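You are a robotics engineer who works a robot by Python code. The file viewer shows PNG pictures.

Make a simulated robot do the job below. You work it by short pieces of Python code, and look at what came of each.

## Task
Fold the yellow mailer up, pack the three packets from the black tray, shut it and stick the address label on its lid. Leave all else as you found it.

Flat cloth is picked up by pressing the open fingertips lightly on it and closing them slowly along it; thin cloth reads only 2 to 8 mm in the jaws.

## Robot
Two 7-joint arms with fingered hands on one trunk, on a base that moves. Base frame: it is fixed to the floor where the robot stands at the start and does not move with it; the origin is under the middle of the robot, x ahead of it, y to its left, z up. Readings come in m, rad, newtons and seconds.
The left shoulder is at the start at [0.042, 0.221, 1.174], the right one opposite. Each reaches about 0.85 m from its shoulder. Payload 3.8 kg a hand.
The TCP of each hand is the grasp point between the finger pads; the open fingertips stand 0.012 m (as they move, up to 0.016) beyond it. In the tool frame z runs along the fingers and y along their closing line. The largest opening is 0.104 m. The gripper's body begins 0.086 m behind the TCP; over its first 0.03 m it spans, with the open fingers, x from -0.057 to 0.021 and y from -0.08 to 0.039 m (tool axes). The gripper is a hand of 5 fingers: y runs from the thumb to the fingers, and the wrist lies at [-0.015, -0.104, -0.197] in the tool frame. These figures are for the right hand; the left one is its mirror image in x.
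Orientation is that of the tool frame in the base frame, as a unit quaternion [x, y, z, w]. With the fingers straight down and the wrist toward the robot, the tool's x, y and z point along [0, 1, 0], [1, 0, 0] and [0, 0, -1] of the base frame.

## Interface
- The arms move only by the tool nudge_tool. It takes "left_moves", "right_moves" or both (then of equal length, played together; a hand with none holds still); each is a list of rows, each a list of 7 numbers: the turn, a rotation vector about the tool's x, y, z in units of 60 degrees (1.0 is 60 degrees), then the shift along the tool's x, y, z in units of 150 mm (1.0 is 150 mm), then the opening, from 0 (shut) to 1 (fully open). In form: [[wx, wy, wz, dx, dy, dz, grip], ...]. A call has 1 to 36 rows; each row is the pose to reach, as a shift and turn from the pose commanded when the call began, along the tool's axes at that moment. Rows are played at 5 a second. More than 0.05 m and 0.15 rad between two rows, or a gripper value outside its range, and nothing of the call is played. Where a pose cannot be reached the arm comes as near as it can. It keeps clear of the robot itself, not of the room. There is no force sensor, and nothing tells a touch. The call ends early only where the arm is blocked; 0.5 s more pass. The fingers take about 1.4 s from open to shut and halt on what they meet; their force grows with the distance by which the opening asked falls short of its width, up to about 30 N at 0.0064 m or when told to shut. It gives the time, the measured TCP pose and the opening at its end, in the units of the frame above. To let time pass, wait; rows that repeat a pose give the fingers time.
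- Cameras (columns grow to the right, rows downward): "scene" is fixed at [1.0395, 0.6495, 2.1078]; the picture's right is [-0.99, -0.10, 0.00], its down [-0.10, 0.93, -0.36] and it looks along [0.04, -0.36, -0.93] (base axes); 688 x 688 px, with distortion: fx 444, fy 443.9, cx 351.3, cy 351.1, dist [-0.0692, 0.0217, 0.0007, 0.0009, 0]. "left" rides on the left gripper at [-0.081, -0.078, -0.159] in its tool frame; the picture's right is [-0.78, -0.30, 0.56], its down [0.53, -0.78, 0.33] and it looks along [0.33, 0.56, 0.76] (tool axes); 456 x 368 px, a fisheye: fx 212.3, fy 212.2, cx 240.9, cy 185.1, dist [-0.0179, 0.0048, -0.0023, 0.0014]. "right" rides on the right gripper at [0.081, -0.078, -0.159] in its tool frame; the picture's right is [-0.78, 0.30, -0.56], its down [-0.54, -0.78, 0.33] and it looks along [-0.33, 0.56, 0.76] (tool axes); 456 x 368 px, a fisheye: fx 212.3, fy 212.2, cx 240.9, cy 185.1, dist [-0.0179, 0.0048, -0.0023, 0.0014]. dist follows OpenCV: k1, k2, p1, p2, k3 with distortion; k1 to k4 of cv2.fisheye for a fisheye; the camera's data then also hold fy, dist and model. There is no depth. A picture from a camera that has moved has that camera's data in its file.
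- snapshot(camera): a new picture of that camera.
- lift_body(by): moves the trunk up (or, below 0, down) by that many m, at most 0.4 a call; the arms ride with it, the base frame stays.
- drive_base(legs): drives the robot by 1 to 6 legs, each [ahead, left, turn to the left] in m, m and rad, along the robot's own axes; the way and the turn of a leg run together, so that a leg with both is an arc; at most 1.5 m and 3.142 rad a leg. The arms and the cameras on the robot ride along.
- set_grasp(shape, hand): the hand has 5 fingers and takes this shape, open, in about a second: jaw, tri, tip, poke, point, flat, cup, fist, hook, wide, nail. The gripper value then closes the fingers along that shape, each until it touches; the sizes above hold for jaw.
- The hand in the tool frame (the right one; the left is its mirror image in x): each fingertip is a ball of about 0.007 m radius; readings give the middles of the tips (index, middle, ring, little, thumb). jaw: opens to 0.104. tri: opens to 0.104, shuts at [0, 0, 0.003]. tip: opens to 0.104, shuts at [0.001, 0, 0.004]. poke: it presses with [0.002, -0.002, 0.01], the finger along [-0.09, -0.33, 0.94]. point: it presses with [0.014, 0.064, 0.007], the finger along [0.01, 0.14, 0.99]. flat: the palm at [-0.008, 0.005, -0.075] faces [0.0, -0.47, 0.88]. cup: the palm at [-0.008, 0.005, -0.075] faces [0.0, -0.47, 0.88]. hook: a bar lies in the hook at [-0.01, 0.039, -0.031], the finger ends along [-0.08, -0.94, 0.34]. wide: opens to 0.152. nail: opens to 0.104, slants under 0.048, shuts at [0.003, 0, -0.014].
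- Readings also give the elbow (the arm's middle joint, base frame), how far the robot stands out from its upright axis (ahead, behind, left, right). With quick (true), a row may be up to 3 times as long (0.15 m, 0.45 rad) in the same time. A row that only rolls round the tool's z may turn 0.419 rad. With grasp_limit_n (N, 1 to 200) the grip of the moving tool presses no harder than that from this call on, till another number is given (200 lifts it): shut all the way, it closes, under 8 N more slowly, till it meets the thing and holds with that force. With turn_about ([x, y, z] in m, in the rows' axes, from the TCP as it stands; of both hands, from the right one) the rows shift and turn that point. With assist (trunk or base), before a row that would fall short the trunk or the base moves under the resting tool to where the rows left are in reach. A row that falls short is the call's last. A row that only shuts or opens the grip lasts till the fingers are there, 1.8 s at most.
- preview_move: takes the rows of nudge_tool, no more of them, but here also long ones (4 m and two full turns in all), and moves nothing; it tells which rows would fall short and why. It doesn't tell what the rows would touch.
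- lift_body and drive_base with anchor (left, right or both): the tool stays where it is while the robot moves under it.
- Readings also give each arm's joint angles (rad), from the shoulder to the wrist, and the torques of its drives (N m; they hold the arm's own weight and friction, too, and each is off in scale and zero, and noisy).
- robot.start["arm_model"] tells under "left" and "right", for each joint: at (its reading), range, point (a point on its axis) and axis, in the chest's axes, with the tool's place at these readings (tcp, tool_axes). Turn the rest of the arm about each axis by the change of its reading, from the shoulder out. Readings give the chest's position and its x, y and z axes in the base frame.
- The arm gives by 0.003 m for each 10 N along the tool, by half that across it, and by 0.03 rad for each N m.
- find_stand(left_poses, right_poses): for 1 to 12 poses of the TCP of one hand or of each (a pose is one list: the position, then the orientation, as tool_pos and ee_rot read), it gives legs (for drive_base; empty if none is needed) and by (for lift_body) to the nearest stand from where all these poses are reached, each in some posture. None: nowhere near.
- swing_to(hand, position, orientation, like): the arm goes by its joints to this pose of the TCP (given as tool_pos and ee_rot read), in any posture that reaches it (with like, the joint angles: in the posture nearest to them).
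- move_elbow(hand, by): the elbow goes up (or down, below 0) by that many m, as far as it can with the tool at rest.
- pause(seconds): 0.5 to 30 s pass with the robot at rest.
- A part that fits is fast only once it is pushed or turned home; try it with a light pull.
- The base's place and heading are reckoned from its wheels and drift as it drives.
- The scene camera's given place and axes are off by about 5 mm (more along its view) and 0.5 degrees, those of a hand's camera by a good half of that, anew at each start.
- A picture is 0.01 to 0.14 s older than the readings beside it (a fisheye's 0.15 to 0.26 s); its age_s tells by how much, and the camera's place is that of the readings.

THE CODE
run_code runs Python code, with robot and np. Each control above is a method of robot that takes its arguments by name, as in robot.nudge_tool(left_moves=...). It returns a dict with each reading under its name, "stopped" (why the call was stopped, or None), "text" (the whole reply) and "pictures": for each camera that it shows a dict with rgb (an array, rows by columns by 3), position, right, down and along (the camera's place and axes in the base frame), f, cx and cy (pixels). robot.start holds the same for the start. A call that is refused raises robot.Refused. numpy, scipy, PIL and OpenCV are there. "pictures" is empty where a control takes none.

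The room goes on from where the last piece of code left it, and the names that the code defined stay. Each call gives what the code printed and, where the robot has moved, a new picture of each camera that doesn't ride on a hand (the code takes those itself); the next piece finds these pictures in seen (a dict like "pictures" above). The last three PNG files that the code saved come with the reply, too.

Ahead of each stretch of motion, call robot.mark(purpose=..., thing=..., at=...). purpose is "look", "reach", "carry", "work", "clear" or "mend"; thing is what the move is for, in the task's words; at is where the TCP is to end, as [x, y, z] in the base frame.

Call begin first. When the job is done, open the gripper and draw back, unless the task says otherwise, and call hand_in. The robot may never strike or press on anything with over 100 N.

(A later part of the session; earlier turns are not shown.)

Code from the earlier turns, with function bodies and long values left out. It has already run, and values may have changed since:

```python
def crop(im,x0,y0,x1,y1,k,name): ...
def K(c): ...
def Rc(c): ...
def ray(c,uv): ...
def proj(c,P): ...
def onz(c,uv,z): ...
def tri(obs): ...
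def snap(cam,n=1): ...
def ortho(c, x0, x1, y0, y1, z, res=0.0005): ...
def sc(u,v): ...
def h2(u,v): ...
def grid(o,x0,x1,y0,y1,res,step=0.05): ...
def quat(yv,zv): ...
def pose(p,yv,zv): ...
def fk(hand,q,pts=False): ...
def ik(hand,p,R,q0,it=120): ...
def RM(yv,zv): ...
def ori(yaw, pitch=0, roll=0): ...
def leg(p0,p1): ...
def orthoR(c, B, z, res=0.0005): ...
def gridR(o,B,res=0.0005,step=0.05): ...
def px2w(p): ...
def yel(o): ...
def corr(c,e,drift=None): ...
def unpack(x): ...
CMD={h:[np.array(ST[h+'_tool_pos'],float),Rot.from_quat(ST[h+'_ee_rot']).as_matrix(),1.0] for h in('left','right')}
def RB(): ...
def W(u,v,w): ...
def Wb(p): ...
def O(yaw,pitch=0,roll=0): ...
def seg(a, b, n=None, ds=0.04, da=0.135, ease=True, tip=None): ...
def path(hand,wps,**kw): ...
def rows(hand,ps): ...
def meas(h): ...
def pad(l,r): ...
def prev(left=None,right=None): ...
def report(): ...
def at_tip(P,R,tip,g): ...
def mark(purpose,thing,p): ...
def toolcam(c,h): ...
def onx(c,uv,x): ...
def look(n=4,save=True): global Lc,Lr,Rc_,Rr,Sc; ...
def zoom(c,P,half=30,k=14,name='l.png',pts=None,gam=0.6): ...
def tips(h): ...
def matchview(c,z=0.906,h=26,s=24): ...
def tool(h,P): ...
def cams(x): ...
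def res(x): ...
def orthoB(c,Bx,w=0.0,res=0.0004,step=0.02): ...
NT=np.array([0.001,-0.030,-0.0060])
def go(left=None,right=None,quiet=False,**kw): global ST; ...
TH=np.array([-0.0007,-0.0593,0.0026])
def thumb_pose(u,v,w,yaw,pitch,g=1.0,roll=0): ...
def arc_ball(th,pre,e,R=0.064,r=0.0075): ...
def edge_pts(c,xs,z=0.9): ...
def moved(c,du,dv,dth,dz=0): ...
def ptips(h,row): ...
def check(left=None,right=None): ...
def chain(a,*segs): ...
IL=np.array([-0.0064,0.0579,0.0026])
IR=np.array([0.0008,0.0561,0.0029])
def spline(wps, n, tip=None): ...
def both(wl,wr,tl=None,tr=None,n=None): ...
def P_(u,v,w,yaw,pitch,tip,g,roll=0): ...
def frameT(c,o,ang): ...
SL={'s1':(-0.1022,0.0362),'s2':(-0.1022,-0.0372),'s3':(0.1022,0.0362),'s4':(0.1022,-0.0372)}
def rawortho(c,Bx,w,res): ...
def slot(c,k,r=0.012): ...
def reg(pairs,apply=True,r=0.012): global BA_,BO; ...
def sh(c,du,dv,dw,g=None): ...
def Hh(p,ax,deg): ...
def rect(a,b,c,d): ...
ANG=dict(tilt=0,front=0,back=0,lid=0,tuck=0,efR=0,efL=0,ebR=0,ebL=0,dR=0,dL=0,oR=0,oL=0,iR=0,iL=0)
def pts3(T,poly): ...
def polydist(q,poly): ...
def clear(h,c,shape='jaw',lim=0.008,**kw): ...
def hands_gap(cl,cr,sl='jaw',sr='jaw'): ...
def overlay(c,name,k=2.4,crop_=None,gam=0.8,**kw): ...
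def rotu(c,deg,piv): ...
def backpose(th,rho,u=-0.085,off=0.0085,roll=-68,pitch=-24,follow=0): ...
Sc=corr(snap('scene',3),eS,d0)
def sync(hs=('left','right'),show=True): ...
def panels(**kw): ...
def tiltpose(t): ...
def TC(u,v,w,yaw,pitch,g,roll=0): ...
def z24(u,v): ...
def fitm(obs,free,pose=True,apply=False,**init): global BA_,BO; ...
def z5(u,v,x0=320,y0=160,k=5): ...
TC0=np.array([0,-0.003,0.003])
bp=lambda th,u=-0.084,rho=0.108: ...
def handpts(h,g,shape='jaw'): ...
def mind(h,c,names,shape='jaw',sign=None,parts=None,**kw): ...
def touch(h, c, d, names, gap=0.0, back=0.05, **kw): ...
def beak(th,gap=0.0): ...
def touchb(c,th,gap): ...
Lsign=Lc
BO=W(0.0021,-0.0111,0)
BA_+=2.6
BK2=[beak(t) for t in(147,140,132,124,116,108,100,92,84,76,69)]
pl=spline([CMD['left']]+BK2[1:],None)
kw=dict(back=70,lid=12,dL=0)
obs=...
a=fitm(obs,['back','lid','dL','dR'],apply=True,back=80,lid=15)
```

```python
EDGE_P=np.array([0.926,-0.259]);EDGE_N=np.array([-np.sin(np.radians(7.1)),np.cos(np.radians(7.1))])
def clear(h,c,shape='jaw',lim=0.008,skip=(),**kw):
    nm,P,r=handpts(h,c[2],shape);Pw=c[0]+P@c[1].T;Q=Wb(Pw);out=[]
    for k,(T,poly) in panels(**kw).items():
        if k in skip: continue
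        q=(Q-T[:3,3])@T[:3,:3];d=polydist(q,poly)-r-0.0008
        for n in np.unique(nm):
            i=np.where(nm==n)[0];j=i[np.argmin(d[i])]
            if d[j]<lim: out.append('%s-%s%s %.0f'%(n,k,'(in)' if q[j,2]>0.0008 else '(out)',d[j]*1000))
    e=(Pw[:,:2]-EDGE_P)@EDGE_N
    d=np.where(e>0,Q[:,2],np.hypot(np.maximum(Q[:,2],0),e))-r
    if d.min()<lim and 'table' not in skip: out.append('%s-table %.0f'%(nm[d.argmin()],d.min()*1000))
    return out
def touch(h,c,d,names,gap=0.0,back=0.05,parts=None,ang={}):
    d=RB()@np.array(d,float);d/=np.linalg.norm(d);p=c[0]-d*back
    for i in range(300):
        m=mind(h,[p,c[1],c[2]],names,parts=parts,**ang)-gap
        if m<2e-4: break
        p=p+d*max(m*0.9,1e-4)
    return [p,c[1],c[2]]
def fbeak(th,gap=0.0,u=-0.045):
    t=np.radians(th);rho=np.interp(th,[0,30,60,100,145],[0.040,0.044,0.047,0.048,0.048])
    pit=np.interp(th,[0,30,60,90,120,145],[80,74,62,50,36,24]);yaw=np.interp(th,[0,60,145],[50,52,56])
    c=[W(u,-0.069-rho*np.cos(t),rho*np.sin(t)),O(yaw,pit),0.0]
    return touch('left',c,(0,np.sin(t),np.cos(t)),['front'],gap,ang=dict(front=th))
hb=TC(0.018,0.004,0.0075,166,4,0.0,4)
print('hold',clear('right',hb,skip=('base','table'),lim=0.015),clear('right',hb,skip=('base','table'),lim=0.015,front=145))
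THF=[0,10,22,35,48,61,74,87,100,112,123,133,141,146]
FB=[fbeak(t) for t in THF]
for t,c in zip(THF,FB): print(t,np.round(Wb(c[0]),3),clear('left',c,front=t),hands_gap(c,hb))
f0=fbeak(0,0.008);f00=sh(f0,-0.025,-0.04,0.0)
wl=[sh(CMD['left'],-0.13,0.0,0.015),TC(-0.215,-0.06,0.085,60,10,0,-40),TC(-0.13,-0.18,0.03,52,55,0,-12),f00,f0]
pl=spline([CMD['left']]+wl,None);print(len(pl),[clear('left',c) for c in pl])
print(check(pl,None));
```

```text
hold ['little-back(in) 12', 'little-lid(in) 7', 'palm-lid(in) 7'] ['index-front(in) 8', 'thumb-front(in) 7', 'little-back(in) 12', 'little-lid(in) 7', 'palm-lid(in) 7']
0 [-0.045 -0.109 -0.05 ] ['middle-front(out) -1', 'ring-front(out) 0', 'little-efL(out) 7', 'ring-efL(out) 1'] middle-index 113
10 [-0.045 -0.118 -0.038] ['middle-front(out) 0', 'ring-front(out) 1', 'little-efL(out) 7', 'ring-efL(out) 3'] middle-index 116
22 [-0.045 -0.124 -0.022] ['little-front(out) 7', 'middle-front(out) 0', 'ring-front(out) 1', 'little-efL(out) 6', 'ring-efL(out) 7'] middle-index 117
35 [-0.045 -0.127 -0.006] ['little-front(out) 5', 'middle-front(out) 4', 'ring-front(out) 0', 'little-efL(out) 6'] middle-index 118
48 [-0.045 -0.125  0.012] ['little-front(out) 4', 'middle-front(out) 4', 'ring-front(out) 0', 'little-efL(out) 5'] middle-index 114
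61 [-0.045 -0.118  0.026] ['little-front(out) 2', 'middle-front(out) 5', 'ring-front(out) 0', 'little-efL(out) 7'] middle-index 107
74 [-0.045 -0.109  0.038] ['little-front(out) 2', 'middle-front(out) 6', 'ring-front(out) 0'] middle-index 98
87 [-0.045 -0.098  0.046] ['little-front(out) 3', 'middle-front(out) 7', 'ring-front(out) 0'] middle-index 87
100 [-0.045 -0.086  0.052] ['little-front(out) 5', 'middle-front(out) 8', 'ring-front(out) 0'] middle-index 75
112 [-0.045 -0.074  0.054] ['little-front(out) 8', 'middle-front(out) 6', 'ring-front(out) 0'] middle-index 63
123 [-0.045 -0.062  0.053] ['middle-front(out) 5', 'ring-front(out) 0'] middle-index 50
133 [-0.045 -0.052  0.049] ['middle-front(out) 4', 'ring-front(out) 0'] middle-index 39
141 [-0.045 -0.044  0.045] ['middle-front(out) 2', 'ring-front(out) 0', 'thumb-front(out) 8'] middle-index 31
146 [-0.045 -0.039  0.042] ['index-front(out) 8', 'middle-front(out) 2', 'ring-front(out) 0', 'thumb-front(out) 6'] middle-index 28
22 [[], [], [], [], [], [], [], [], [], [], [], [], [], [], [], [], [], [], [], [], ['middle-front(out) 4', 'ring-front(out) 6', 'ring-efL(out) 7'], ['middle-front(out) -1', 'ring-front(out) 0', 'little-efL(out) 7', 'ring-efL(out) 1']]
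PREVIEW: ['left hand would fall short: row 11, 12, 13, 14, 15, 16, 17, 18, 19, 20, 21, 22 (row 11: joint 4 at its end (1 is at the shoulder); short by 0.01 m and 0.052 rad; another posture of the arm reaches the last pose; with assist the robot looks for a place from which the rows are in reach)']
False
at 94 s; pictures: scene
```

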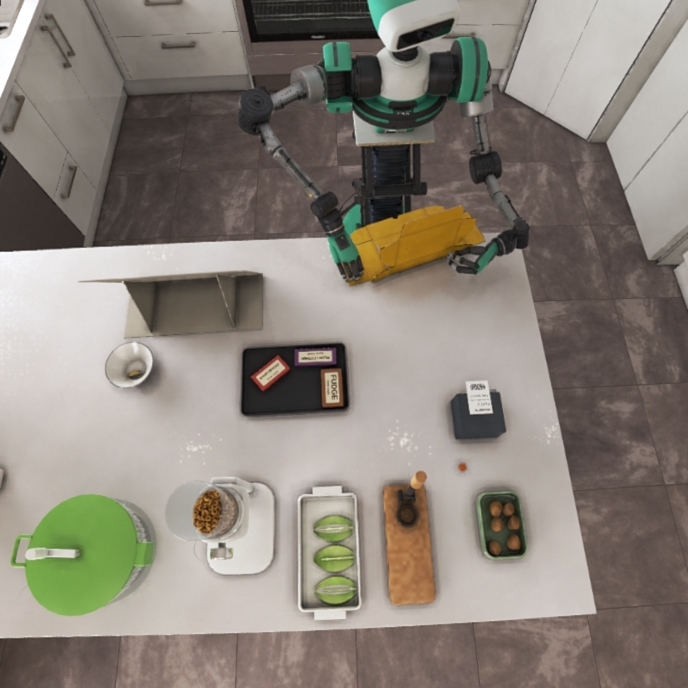

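```python
mark('reach','yellow mailer: front wall',CMD['left'][0]+[0,0,0.07])
ST=robot.lift_body(by=0.07);print(ST['stopped'],ST['chest position'],ST['chest axes'],ST['stands out'])
for h in('left','right'): CMD[h]=[*meas(h),CMD[h][2]]
sync();report()
def fbeak(th,gap=0.0,u=-0.04):
    t=np.radians(th);rho=np.interp(th,[0,30,60,100,145],[0.052,0.050,0.049,0.049,0.049])
    pit=np.interp(th,[0,30,60,90,120,145],[76,70,60,49,36,24]);yaw=np.interp(th,[0,60,145],[52,54,56])
    c=[W(u,-0.069-rho*np.cos(t),rho*np.sin(t)),O(yaw,pit),0.0]
    return touch('left',c,(0,np.sin(t),np.cos(t)),['front'],gap,ang=dict(front=th))
FB=[fbeak(t) for t in THF]
for t,c in zip(THF,FB): print(t,np.round(Wb(c[0]),3),clear('left',c,front=t,lim=0.005))
f0=fbeak(0,0.008);f00=sh(f0,-0.02,-0.035,0.004)
wl=[sh(CMD['left'],-0.125,-0.005,-0.015),TC(-0.2,-0.03,0.115,55,5,0,-45),TC(-0.11,-0.17,0.03,48,58,0,-10),f00,f0]
pl=spline([CMD['left']]+wl,None);print(len(pl),[clear('left',c) for c in pl])
print(check(pl+FB[1:],None) if len(pl)+len(FB)-1<=36 else 'long')
hb=TC(0.02,0.003,0.0075,164,4,0.0,6)
pr=spline([CMD['right'],TC(0.10,-0.005,0.07,140,4,0.2,6),sh(hb,0,0,0.02)],len(pl)-6)+seg(sh(hb,0,0,0.02),hb,n=3)
print(check(pl,pr),[clear('right',c,lim=0.012) for c in pr[:-3]],clear('right',hb,skip=('base','table'),lim=0.015,front=145))
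```

```text
None [1.0188, -0.7117, 1.2502] [[-0.1642, 0.9852, -0.05], [-0.9864, -0.1644, 0.0], [-0.0082, 0.0493, 0.9987]] [0.663, 0.37, 0.368, 0.521]
sync left dp [-0.0011  0.0001  0.0009] drot [ 0.0004  0.005  -0.0023] rms 0.0003 tips [[-0.006, -0.0029, 0.0022], [0.007, 0.007, 0.006], [0.0279, 0.0039, 0.0], [0.0431, 0.006, -0.0129], [0.003, 0.0041, -0.0009]]
sync right dp [-0.0006 -0.0002  0.0007] drot [ 0.0035 -0.0009  0.0014] rms 0.0003 tips [[0.0059, 0.0381, 0.004], [-0.011, 0.0382, 0.004], [-0.027, 0.0379, 0.001], [-0.042, 0.0409, -0.0121], [-0.0002, -0.0388, 0.0029]]
left box [-0.0662  0.1175  0.1581] err [ 0.001  -0.0006 -0.0009] rot [-0.0007 -0.0054  0.001 ] w 0.0 q [0.744, 0.169, 0.047, 1.061, 1.454, -1.398, 0.293] tq [15.63, 2.63, 1.51, 7.02, 1.09, 0.16, 0.0]
right box [0.2052 0.0035 0.0821] err [ 0.0006 -0.0001 -0.0007] rot [0.0035 0.0013 0.0011] w 0.0621 q [1.201, 0.974, -1.234, 1.669, 1.243, -0.916, 0.325] tq [15.18, 2.61, 7.9, 1.86, -0.07, 0.7, -0.01]
0 [-0.04  -0.121 -0.049] ['middle-front(out) 0', 'ring-front(out) 1']
10 [-0.04  -0.128 -0.036] ['middle-front(out) 0', 'ring-front(out) 1']
22 [-0.04  -0.132 -0.02 ] ['middle-front(out) 2', 'ring-front(out) 0']
35 [-0.04  -0.131 -0.002] ['little-front(out) 5', 'middle-front(out) 4', 'ring-front(out) 0']
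48 [-0.04  -0.127  0.015] ['little-front(out) 3', 'middle-front(out) 4', 'ring-front(out) 0']
61 [-0.04  -0.119  0.028] ['little-front(out) 2', 'middle-front(out) 5', 'ring-front(out) 0']
74 [-0.04  -0.109  0.039] ['little-front(out) 3', 'ring-front(out) 0']
87 [-0.04  -0.098  0.048] ['little-front(out) 3', 'ring-front(out) 0']
100 [-0.04  -0.086  0.053] ['ring-front(out) 0']
112 [-0.04  -0.073  0.055] ['ring-front(out) 0']
123 [-0.04  -0.062  0.054] ['ring-front(out) 0']
133 [-0.04  -0.051  0.05 ] ['middle-front(out) 4', 'ring-front(out) 0']
141 [-0.04  -0.043  0.046] ['middle-front(out) 2', 'ring-front(out) 0']
146 [-0.04  -0.038  0.042] ['middle-front(out) 2', 'ring-front(out) 0']
22 [[], [], [], [], [], [], [], [], [], [], [], [], [], [], [], [], [], [], [], [], ['middle-front(out) 8', 'ring-front(out) 7'], ['middle-front(out) 1', 'ring-front(out) 2', 'little-efL(out) 8', 'ring-efL(out) 8']]
PREVIEW: ["left hand would fall short: row 20, 21, 22, 23, 24, 34, 35 (row 20: the arm would meet the robot's body; short by 0.037 m and 0.14 rad; another posture of the arm reaches the last pose; with assist the robot looks for a place from which the rows are in reach)"]
False
PREVIEW: ["left hand would fall short: row 20, 21, 22 (row 20: the arm would meet the robot's body; short by 0.037 m and 0.14 rad; the last pose is in reach with the trunk moved by -0.05 m; with assist the robot looks for a place from which the rows are in reach)"]
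False [[], [], [], [], [], [], [], [], [], [], [], [], ['little-lid(in) 10', 'palm-lid(in) 11'], ['little-lid(in) 8', 'palm-lid(in) 8'], ['little-lid(in) 5', 'palm-lid(in) 6'], ['little-lid(in) 4', 'palm-lid(in) 5']] ['index-front(in) 8', 'thumb-front(in) 7', 'little-back(in) 11', 'little-lid(in) 5', 'palm-lid(in) 5']
at 95 s; pictures: scene
```

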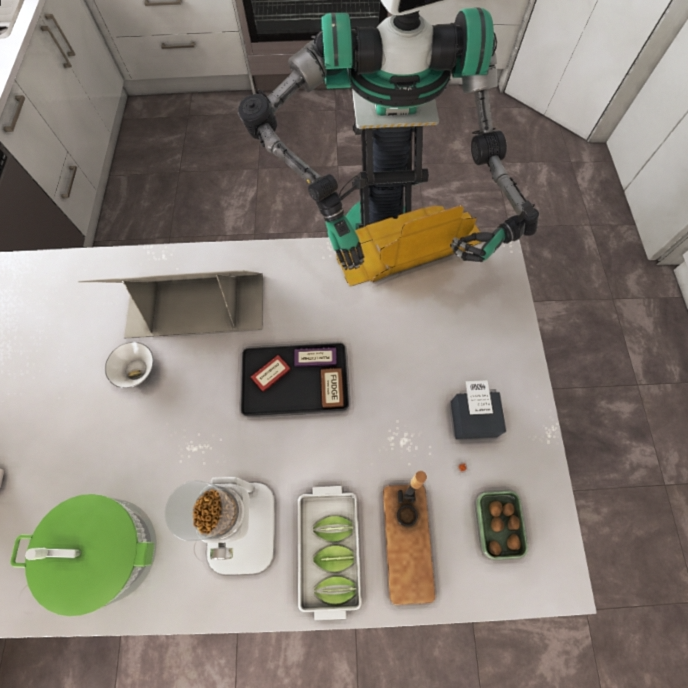

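```python
def fbeak(th,gap=0.0,u=0.03):
    t=np.radians(th);rho=np.interp(th,[0,30,60,100,145],[0.055,0.052,0.049,0.049,0.050])
    pit=np.interp(th,[0,30,60,90,120,145],[74,68,59,48,35,22]);yaw=np.interp(th,[0,60,145],[112,110,108])
    c=[W(u,-0.069-rho*np.cos(t),rho*np.sin(t)),O(yaw,pit),0.0]
    return touch('right',c,(0,np.sin(t),np.cos(t)),['front'],gap,ang=dict(front=th))
THF=[0,9,20,33,47,61,74,87,100,112,123,133,140,145]
FB=[fbeak(t) for t in THF]
hb=TC(-0.022,0.003,0.0075,14,4,0.0,-7)
for t,c in zip(THF,FB): print(t,np.round(Wb(c[0]),3),clear('right',c,front=t,lim=0.006),hands_gap(hb,c))
f0=fbeak(0,0.008);f00=sh(f0,0.012,-0.035,0.006)
wr=[TC(0.16,-0.13,0.06,106,40,0.25,2),f00,f0]
wl=[sh(CMD['left'],-0.125,-0.01,-0.01),TC(-0.195,0.01,0.12,45,-5,0,-40),TC(-0.09,-0.002,0.07,20,4,0,-12),sh(hb,0,0,0.02)]
pl,pr=both(wl,wr);pl+=seg(pl[-1],hb,n=3)
print(len(pl),[clear('left',c,lim=0.012) for c in pl[:-3]],[clear('right',c) for c in pr],clear('left',hb,skip=('base','table'),lim=0.015,front=145))
print(check(pl,pr));print(check(pl[::2]+[hb]*len(FB),pad(pl,pr)[1][::2]+FB))
```

```text
0 [ 0.03  -0.124 -0.047] ['middle-front(out) 0', 'ring-front(out) 3'] index-middle 121
9 [ 0.03  -0.129 -0.031] ['middle-front(out) 0', 'ring-front(out) 1'] index-middle 121
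20 [ 0.03  -0.131 -0.014] ['middle-front(out) 0', 'ring-front(out) 1'] index-middle 119
33 [ 0.03  -0.129  0.003] ['middle-front(out) 0', 'ring-front(out) 1'] index-middle 116
47 [ 0.03  -0.122  0.019] ['middle-front(out) 0', 'ring-front(out) 0'] index-middle 110
61 [ 0.03  -0.113  0.032] ['middle-front(out) 0', 'ring-front(out) 0'] index-middle 101
74 [ 0.03  -0.103  0.041] ['middle-front(out) 1', 'ring-front(out) 0'] index-index 92
87 [ 0.03  -0.091  0.048] ['middle-front(out) 1', 'ring-front(out) 0'] index-middle 80
100 [ 0.03  -0.08   0.052] ['middle-front(out) 3', 'ring-front(out) 0'] index-middle 69
112 [ 0.03  -0.068  0.053] ['middle-front(out) 2', 'ring-front(out) 0'] index-middle 57
123 [ 0.03  -0.057  0.051] ['middle-front(out) 1', 'ring-front(out) 0'] index-middle 45
133 [ 0.03  -0.047  0.047] ['index-front(out) 5', 'middle-front(out) 1', 'ring-front(out) 0', 'thumb-front(out) 5'] index-middle 34
140 [ 0.03  -0.041  0.044] ['index-front(out) 4', 'middle-front(out) 0', 'ring-front(out) 0', 'thumb-front(out) 4'] index-middle 28
145 [ 0.03  -0.037  0.041] ['index-front(out) 4', 'middle-front(out) 0', 'ring-front(out) 1', 'thumb-front(out) 4'] index-middle 24
20 [[], [], [], [], [], [], [], [], [], [], [], ['middle-dL(in) 3', 'palm-dL(in) 11', 'ring-dL(in) 6'], ['little-dL(out) -10', 'palm-dL(in) -12', 'ring-dL(in) -2'], ['little-lid(in) 9', 'palm-lid(in) 7', 'ring-lid(in) 8', 'little-dL(in) -4', 'palm-dL(in) -4', 'ring-dL(in) 8'], ['little-lid(in) 3', 'palm-lid(in) 3', 'palm-dL(in) 6'], ['little-lid(in) 3', 'palm-lid(in) 4'], ['little-lid(in) 3', 'palm-lid(in) 4']] [[], [], [], [], [], [], [], [], [], [], [], [], [], [], [], [], ['middle-front(out) 3', 'ring-front(out) 6']] ['index-front(in) 9', 'thumb-front(in) 8', 'little-back(in) 10', 'little-lid(in) 4', 'palm-lid(in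) 4']
True
True
at 95 s; pictures: scene
```

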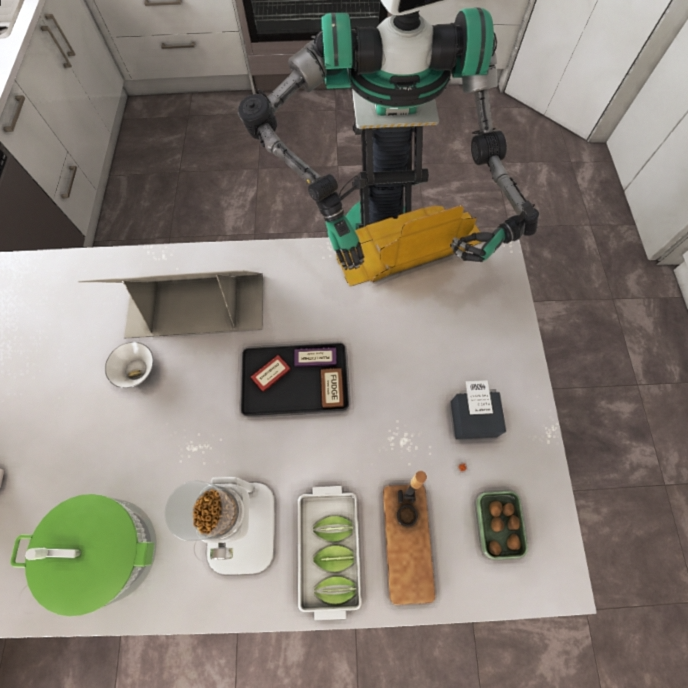

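```python
hb=TC(-0.022,0.006,0.0075,14,4,0.0,5)
wl=[sh(CMD['left'],-0.125,-0.012,-0.01),TC(-0.19,-0.005,0.12,48,-8,0,-36),TC(-0.09,-0.02,0.07,22,2,0,-4),sh(hb,0,-0.003,0.02)]
f0=fbeak(0,0.010);f00=sh(f0,0.012,-0.035,0.0);wr=[TC(0.16,-0.13,0.06,106,40,0.25,2),f00,f0]
pl,pr=both(wl,wr);pl+=seg(pl[-1],hb,n=3)
bad=[clear('left',c,lim=0.010) for c in pl[:-3]]+[clear('right',c,lim=0.005) for c in pr];print(len(pl),bad,clear('left',hb,skip=('base','table'),lim=0.015,front=145))
mark('reach','yellow mailer: front wall',pr[-1][0])
if not any(bad) and check(pl,pr):
    go(pl,pr);look(3,False)
    overlay(Lc,'l.png');overlay(Sc,'a.png',5,(320,160,520,320));overlay(Rc_,'r.png')
```

```text
22 [[], [], [], [], [], [], [], [], [], [], [], [], [], ['palm-dL(in) 10'], [], [], [], [], [], [], [], [], [], [], [], [], [], [], [], [], [], [], [], [], [], [], [], ['middle-front(out) 3']] ['index-front(in) 5', 'thumb-front(in) 4']
at 95 s; pictures: none, as the robot has not moved
```

```python
look(0,True)
import inspect
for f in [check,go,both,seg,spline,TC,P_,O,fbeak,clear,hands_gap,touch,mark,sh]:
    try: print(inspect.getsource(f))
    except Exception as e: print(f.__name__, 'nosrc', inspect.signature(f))
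print(ANG, BO, BA_)
print(len(pl),len(pr))
```

```text
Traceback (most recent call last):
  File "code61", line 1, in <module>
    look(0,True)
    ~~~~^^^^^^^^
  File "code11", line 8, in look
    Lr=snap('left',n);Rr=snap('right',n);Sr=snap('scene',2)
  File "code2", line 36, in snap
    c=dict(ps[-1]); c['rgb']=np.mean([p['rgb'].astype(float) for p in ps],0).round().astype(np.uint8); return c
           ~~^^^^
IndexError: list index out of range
at 95 s; pictures: none, as the robot has not moved
```

```python
look(2,True)
import inspect
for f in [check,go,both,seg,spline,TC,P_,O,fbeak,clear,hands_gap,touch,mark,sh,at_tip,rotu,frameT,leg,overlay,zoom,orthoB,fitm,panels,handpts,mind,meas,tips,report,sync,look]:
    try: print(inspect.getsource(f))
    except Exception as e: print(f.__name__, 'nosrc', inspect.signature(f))
print(ANG, BO, BA_)
print(len(pl),len(pr))
```

```text
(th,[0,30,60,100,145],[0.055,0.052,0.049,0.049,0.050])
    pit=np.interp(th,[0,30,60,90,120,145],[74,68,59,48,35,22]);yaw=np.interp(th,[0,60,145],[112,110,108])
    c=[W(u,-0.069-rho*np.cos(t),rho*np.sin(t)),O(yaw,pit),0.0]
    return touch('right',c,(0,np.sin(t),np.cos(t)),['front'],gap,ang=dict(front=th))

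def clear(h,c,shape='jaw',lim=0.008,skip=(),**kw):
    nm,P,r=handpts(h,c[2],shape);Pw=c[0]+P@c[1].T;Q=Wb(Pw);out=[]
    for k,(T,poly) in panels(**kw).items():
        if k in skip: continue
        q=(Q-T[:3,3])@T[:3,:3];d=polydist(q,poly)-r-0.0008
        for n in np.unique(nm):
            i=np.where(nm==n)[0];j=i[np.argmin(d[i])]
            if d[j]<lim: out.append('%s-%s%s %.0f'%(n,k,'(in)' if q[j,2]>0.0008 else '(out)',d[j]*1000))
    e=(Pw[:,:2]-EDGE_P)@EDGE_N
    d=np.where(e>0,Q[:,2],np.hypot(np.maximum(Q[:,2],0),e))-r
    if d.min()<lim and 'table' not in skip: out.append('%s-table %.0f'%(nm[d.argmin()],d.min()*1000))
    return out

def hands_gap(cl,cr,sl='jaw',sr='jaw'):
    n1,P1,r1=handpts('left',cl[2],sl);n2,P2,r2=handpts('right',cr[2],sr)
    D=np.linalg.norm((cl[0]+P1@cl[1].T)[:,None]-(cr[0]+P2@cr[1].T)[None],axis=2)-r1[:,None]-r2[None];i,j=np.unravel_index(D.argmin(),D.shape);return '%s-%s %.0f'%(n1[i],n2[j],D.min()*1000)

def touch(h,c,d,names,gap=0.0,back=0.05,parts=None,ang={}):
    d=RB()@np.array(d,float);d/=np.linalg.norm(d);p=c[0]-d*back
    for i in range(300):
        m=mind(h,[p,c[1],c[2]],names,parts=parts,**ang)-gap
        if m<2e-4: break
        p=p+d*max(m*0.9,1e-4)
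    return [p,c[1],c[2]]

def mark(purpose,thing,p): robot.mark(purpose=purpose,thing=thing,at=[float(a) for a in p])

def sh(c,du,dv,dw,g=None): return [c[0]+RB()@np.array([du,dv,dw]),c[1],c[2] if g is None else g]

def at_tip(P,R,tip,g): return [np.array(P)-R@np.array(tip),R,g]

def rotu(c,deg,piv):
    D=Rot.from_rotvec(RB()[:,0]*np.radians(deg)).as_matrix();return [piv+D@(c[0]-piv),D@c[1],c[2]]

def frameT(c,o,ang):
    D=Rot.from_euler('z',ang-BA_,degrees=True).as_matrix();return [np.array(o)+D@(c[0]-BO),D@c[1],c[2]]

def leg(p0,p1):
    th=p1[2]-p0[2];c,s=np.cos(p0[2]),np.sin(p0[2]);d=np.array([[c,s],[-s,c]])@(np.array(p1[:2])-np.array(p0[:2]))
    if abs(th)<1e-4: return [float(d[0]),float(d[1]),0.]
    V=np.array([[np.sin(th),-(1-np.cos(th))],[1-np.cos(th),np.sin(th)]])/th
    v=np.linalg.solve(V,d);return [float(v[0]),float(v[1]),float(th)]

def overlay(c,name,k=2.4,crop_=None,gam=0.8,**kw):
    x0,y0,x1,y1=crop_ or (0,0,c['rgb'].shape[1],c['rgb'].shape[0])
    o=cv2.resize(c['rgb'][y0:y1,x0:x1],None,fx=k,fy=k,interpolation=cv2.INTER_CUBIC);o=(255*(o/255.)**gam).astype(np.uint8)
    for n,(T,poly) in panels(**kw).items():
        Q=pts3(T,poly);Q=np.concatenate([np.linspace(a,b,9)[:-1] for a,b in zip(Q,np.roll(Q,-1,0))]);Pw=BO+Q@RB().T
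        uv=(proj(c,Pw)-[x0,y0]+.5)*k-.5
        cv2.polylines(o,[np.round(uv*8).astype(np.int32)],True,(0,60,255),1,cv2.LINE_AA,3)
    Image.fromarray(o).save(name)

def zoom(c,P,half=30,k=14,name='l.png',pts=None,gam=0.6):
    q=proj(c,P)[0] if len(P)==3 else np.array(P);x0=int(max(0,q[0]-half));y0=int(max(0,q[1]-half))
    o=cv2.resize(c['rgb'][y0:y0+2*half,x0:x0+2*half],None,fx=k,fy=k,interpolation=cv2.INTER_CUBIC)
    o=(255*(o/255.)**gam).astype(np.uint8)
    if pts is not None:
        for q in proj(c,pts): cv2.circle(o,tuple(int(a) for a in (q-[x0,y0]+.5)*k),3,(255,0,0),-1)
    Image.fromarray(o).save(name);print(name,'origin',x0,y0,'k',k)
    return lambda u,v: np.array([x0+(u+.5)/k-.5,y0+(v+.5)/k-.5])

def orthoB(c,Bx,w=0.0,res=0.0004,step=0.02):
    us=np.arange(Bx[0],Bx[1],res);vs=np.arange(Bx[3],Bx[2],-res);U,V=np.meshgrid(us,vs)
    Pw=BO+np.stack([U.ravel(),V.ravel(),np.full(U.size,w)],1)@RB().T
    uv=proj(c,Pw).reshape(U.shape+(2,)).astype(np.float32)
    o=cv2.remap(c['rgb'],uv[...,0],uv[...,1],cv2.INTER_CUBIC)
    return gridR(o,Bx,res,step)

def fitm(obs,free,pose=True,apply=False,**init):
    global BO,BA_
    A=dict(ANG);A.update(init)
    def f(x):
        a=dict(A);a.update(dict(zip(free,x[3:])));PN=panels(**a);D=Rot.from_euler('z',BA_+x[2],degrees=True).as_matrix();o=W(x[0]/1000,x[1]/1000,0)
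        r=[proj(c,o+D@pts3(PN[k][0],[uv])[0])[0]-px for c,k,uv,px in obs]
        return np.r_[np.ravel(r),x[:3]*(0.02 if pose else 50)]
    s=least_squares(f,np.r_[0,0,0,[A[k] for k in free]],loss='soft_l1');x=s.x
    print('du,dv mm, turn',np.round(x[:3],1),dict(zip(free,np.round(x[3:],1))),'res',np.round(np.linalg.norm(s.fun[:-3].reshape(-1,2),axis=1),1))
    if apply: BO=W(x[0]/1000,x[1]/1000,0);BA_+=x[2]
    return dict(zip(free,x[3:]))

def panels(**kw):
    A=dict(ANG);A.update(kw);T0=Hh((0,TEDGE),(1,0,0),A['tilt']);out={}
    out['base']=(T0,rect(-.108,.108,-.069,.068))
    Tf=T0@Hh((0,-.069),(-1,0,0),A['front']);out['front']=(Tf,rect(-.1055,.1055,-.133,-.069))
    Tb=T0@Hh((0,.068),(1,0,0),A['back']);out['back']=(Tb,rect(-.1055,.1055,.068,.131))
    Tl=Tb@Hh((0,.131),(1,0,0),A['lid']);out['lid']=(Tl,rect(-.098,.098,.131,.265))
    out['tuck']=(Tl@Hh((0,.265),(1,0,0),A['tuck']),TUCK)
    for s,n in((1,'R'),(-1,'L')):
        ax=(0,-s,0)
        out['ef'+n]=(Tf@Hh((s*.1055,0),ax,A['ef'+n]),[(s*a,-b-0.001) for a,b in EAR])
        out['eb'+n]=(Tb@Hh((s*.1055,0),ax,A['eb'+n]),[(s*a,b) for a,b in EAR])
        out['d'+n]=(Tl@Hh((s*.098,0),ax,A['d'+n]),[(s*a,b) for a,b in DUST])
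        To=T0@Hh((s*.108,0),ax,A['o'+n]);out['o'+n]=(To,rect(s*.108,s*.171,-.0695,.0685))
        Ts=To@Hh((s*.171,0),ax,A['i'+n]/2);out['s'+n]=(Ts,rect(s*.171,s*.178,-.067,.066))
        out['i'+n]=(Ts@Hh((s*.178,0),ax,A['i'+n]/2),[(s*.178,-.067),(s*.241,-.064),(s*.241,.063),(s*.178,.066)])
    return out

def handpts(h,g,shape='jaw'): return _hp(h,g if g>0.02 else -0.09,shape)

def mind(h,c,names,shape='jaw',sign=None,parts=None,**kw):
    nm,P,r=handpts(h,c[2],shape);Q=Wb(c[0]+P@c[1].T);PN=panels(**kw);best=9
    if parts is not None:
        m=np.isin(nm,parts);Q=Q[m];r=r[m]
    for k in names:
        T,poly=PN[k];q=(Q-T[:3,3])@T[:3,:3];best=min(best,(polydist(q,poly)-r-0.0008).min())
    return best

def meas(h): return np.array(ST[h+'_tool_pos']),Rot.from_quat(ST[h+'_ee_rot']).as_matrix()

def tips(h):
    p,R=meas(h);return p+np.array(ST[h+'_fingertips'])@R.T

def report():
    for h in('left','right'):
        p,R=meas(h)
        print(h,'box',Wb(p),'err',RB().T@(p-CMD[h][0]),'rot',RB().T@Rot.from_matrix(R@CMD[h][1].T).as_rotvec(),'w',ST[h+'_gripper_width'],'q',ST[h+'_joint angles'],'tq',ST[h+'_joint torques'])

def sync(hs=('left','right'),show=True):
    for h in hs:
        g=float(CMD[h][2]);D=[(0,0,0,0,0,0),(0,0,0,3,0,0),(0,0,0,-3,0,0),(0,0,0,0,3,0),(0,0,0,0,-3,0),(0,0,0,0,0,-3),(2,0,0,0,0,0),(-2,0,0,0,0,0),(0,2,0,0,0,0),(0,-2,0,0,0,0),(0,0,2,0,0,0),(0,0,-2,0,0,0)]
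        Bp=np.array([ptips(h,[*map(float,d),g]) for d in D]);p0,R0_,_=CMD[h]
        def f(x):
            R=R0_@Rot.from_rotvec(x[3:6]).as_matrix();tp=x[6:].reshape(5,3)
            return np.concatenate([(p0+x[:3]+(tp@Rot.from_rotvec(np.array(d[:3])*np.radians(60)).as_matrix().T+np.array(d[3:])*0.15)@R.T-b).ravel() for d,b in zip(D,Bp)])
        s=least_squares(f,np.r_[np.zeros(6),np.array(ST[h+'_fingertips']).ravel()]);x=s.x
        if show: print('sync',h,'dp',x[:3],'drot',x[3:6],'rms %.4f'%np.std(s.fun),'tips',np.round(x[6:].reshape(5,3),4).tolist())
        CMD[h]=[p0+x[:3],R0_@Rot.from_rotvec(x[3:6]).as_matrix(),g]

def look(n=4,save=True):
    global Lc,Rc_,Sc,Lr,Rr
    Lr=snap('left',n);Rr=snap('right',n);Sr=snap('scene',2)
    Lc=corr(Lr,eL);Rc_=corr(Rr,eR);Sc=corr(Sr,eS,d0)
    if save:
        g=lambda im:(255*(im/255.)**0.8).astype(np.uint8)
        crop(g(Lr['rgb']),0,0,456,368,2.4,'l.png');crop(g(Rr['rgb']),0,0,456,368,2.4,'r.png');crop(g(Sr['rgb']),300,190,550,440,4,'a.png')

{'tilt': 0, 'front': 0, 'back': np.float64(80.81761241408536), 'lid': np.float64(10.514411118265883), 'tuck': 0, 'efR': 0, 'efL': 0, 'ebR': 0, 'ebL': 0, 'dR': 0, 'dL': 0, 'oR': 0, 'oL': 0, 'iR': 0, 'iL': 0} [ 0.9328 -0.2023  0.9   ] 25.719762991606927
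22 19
at 95 s; pictures: l.png, r.png, a.png
```

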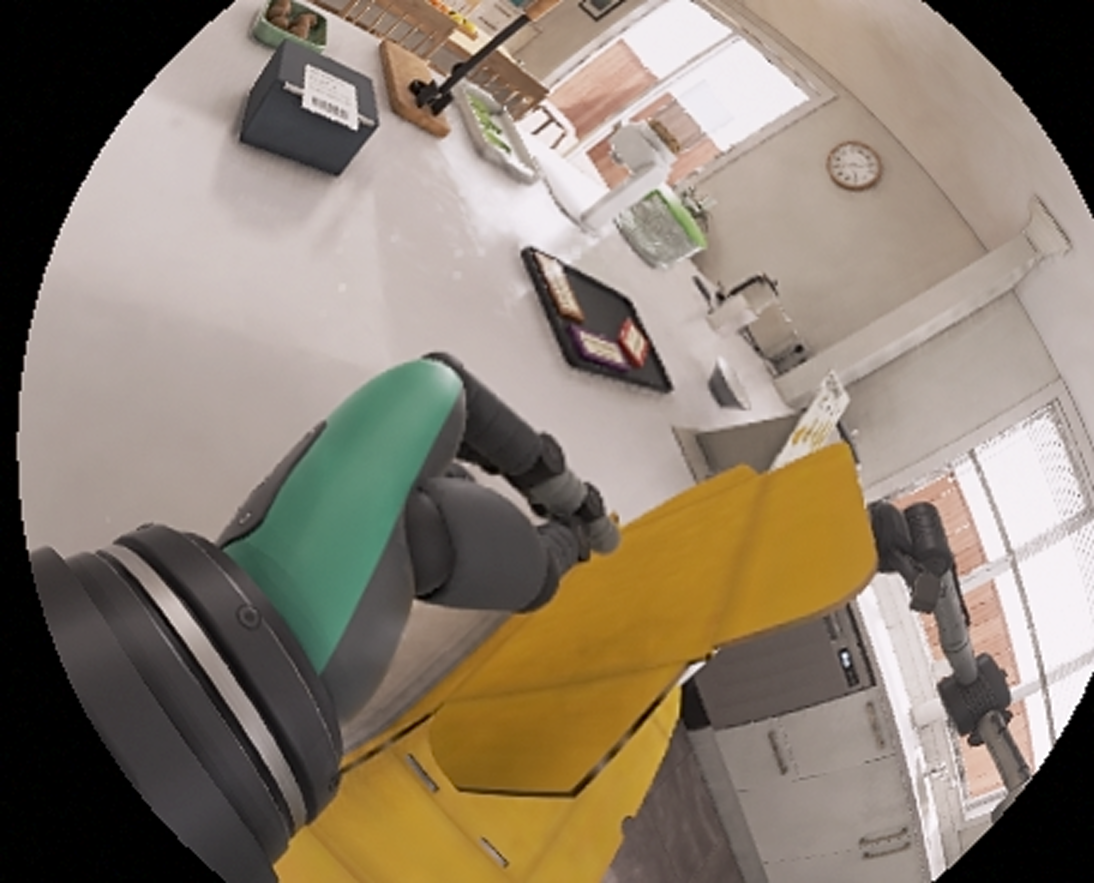

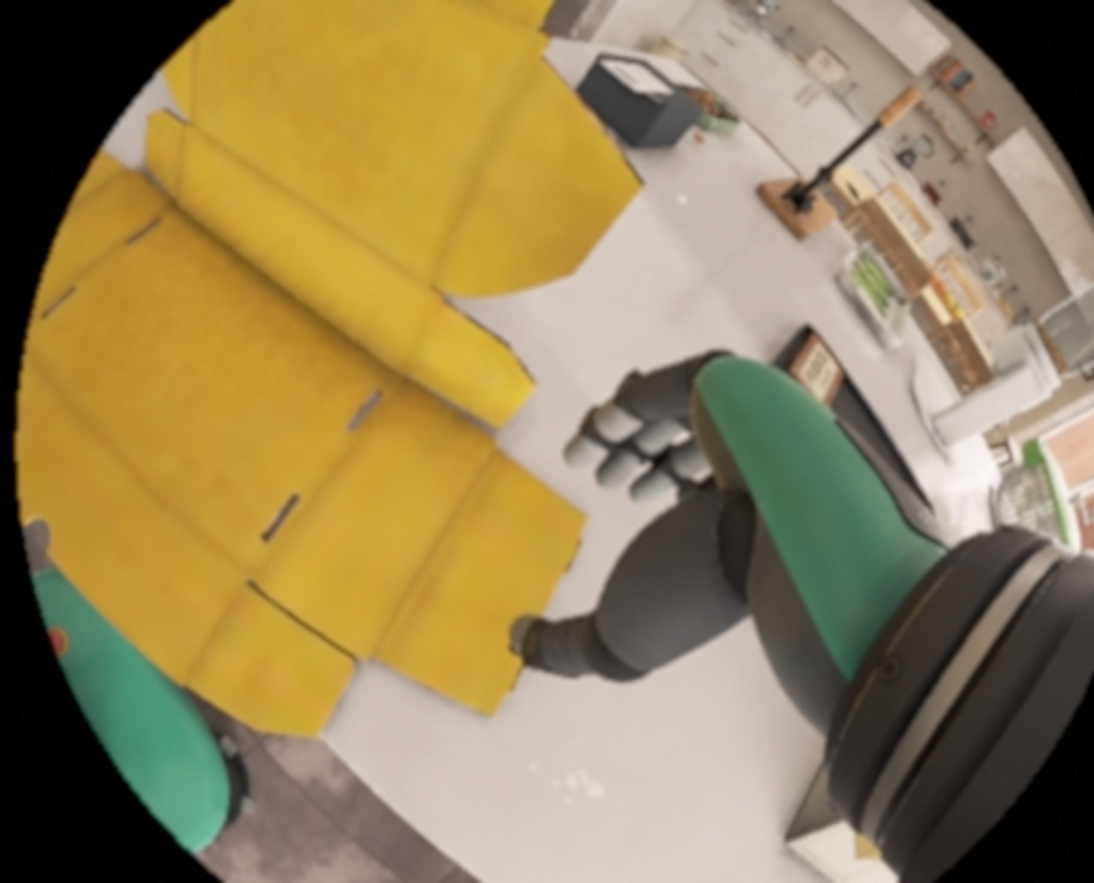

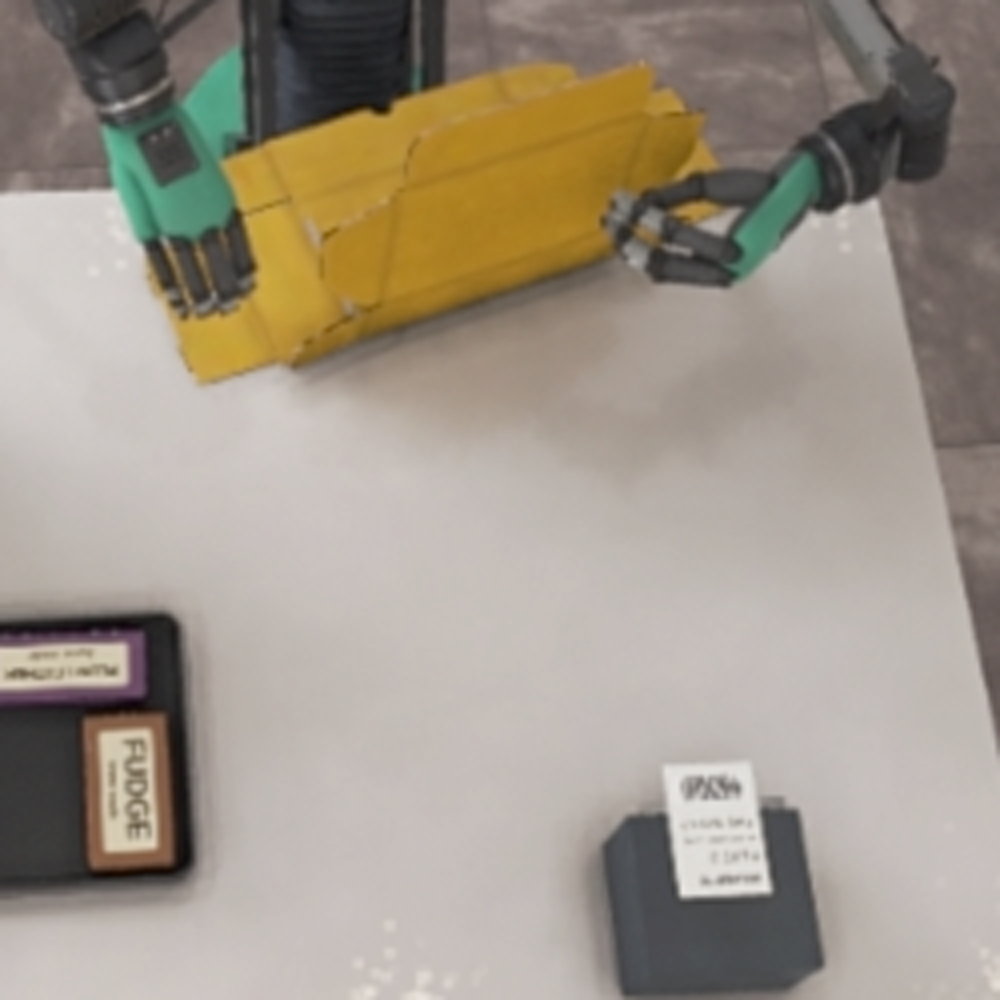

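```python
for i in range(max(len(pl),len(pr))):
    a=pl[min(i,len(pl)-1)];b=pr[min(i,len(pr)-1)]
    print(i,Wb(a[0]),round(a[2],2),clear('left',a),'|',Wb(b[0]),round(b[2],2),clear('right',b),hands_gap(a,b))
print(THF)
for t,c in zip(THF,FB): print(t,Wb(c[0]),clear('right',c,front=t),clear('left',hb,front=t),hands_gap(hb,c))
print(IL,IR,TH,TC0,NT,SL)
```

```text
0 [-0.09    0.1181  0.1577] 0.0 [] | [ 0.203  -0.007   0.0827] 0.58 [] index-index 282
1 [-0.1314  0.1182  0.1553] 0.0 [] | [ 0.1993 -0.0255  0.0819] 0.53 [] middle-index 325
2 [-0.1726  0.1154  0.1522] 0.0 [] | [ 0.1949 -0.0429  0.0805] 0.49 [] middle-index 365
3 [-0.1954  0.0987  0.1474] 0.0 [] | [ 0.1898 -0.0593  0.0785] 0.45 [] middle-index 382
4 [-0.201   0.0809  0.144 ] 0.0 [] | [ 0.1844 -0.0747  0.0759] 0.41 [] index-index 382
5 [-0.2046  0.0619  0.1405] 0.0 [] | [ 0.1787 -0.0891  0.0729] 0.37 [] index-index 378
6 [-0.206   0.043   0.1369] 0.0 [] | [ 0.1728 -0.1026  0.0693] 0.33 [] index-index 373
7 [-0.2051  0.0255  0.133 ] 0.0 [] | [ 0.1671 -0.1152  0.0654] 0.3 [] index-index 365
8 [-0.2018  0.0107  0.1287] 0.0 [] | [ 0.1615 -0.127   0.0612] 0.26 [] index-index 356
9 [-0.1959 -0.0002  0.1239] 0.0 [] | [ 0.1546 -0.1378  0.0545] 0.22 [] index-index 346
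10 [-0.1874 -0.0062  0.1184] 0.0 [] | [ 0.1432 -0.1473  0.0409] 0.18 [] index-index 331
11 [-0.1752 -0.0102  0.1122] 0.0 [] | [ 0.1281 -0.1552  0.0227] 0.14 [] index-index 312
12 [-0.1596 -0.0137  0.1048] 0.0 [] | [ 0.1114 -0.1609  0.0032] 0.1 [] index-index 290
13 [-0.141  -0.0165  0.0963] 0.0 [] | [ 0.0936 -0.1645 -0.0159] 0.06 [] index-index 266
14 [-0.1203 -0.0186  0.0862] 0.0 [] | [ 0.0749 -0.1657 -0.0333] 0.03 [] index-index 240
15 [-0.0979 -0.0198  0.0744] 0.0 [] | [ 0.0572 -0.1639 -0.0455] 0.01 [] index-index 216
16 [-0.0684 -0.0156  0.057 ] 0.0 [] | [ 0.0413 -0.1586 -0.05  ] 0.0 [] index-index 183
17 [-0.0352 -0.0024  0.036 ] 0.0 [] | [ 0.0323 -0.1343 -0.05  ] 0.0 [] index-middle 144
18 [-0.022   0.003   0.0275] 0.0 [] | [ 0.03  -0.124 -0.05 ] 0.0 ['middle-front(out) 3', 'ring-front(out) 6'] index-middle 130
19 [-0.022   0.004   0.0208] 0.0 [] | [ 0.03  -0.124 -0.05 ] 0.0 ['middle-front(out) 3', 'ring-front(out) 6'] index-middle 128
20 [-0.022   0.005   0.0142] 0.0 ['index-base(in) 2', 'middle-base(in) 2', 'ring-base(in) 8', 'thumb-base(in) 2', 'index-table 3'] | [ 0.03  -0.124 -0.05 ] 0.0 ['middle-front(out) 3', 'ring-front(out) 6'] index-middle 127
21 [-0.022   0.006   0.0075] 0.0 ['index-base(in) -5', 'middle-base(in) -4', 'ring-base(in) 1', 'thumb-base(in) -5', 'index-table -3'] | [ 0.03  -0.124 -0.05 ] 0.0 ['middle-front(out) 3', 'ring-front(out) 6'] index-middle 125
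[0, 9, 20, 33, 47, 61, 74, 87, 100, 112, 123, 133, 140, 145]
0 [ 0.03   -0.124  -0.0467] ['middle-front(out) 0', 'ring-front(out) 3'] ['index-base(in) -5', 'middle-base(in) -4', 'ring-base(in) 1', 'thumb-base(in) -5', 'index-table -3'] index-middle 124
9 [ 0.03   -0.1287 -0.0314] ['middle-front(out) 0', 'ring-front(out) 1'] ['index-base(in) -5', 'middle-base(in) -4', 'ring-base(in) 1', 'thumb-base(in) -5', 'index-table -3'] index-middle 123
20 [ 0.03   -0.1306 -0.0143] ['middle-front(out) 0', 'ring-front(out) 1'] ['index-base(in) -5', 'middle-base(in) -4', 'ring-base(in) 1', 'thumb-base(in) -5', 'index-table -3'] index-middle 121
33 [ 0.03   -0.1285  0.0033] ['middle-front(out) 0', 'ring-front(out) 1'] ['index-base(in) -5', 'middle-base(in) -4', 'ring-base(in) 1', 'thumb-base(in) -5', 'index-table -3'] index-middle 116
47 [ 0.03   -0.1221  0.0193] ['little-front(out) 8', 'middle-front(out) 0', 'ring-front(out) 0'] ['index-base(in) -5', 'middle-base(in) -4', 'ring-base(in) 1', 'thumb-base(in) -5', 'index-table -3'] index-middle 107
61 [ 0.03   -0.1128  0.0317] ['middle-front(out) 0', 'ring-front(out) 0'] ['index-base(in) -5', 'middle-base(in) -4', 'ring-base(in) 1', 'thumb-base(in) -5', 'index-table -3'] index-middle 95
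74 [ 0.03   -0.1027  0.0413] ['middle-front(out) 1', 'ring-front(out) 0'] ['index-base(in) -5', 'middle-base(in) -4', 'ring-base(in) 1', 'thumb-base(in) -5', 'index-table -3'] index-middle 82
87 [ 0.03   -0.0913  0.0479] ['middle-front(out) 1', 'ring-front(out) 0'] ['index-base(in) -5', 'middle-base(in) -4', 'ring-base(in) 1', 'thumb-base(in) -5', 'index-table -3'] index-middle 69
100 [ 0.03   -0.0795  0.0516] ['middle-front(out) 3', 'ring-front(out) 0'] ['index-base(in) -5', 'middle-base(in) -4', 'ring-base(in) 1', 'thumb-base(in) -5', 'index-table -3'] index-middle 56
112 [ 0.03   -0.0677  0.0526] ['middle-front(out) 2', 'ring-front(out) 0'] ['index-base(in) -5', 'middle-base(in) -4', 'ring-base(in) 1', 'thumb-base(in) -5', 'index-table -3'] index-middle 43
123 [ 0.03   -0.0567  0.051 ] ['index-front(out) 7', 'middle-front(out) 1', 'ring-front(out) 0', 'thumb-front(out) 7'] ['index-base(in) -5', 'middle-base(in) -4', 'ring-base(in) 1', 'thumb-base(in) -5', 'index-table -3'] index-middle 32
133 [ 0.03   -0.047   0.0475] ['index-front(out) 5', 'middle-front(out) 1', 'ring-front(out) 0', 'thumb-front(out) 5'] ['index-base(in) -5', 'middle-base(in) -4', 'ring-base(in) 1', 'thumb-base(in) -5', 'index-table -3'] index-middle 21
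140 [ 0.03   -0.0407  0.0439] ['index-front(out) 4', 'middle-front(out) 0', 'ring-front(out) 0', 'thumb-front(out) 4'] ['index-base(in) -5', 'middle-base(in) -4', 'ring-base(in) 1', 'thumb-base(in) -5', 'thumb-front(in) 6', 'index-table -3'] index-middle 16
145 [ 0.03   -0.0368  0.0412] ['index-front(out) 4', 'middle-front(out) 0', 'ring-front(out) 1', 'thumb-front(out) 4'] ['index-base(in) -5', 'middle-base(in) -4', 'ring-base(in) 1', 'thumb-base(in) -5', 'index-front(in) 5', 'thumb-front(in) 4', 'index-table -3'] index-middle 14
[-0.0064  0.0579  0.0026] [0.0008 0.0561 0.0029] [-0.0007 -0.0593  0.0026] [ 0.    -0.003  0.003] [ 0.001 -0.03  -0.006] {'s1': (-0.1022, 0.0362), 's2': (-0.1022, -0.0372), 's3': (0.1022, 0.0362), 's4': (0.1022, -0.0372)}
at 95 s; pictures: none, as the robot has not moved
```

```python
mark('reach','yellow mailer (front wall)',pr[-1][0])
if check(pl,pr): go(pl,pr)
look(3,False)
overlay(Lc,'l.png');overlay(Rc_,'r.png');overlay(Sc,'a.png',5,(320,160,520,320))
```

```text
t 100.9
left box [-0.0218  0.0058  0.0144] err [ 0.0002 -0.0002  0.0069] rot [ 0.0036 -0.0096 -0.0014] w 0.0 q [0.553, 0.354, -0.613, 1.716, 0.789, -1.211, -0.41] tq [7.65, 2.36, 2.74, 2.12, -0.64, -0.08, -0.16]
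right box [ 0.0292 -0.1245 -0.0504] err [-0.0008 -0.0005 -0.0004] rot [ 0.003  -0.0027 -0.0048] w 0.0 q [0.188, 0.745, -1.162, 1.522, -2.346, -1.033, 2.897] tq [7.01, 2.72, 3.2, 4.74, -0.25, -1.06, 0.01]
at 101 s; pictures: scene, l.png, r.png, a.png
```

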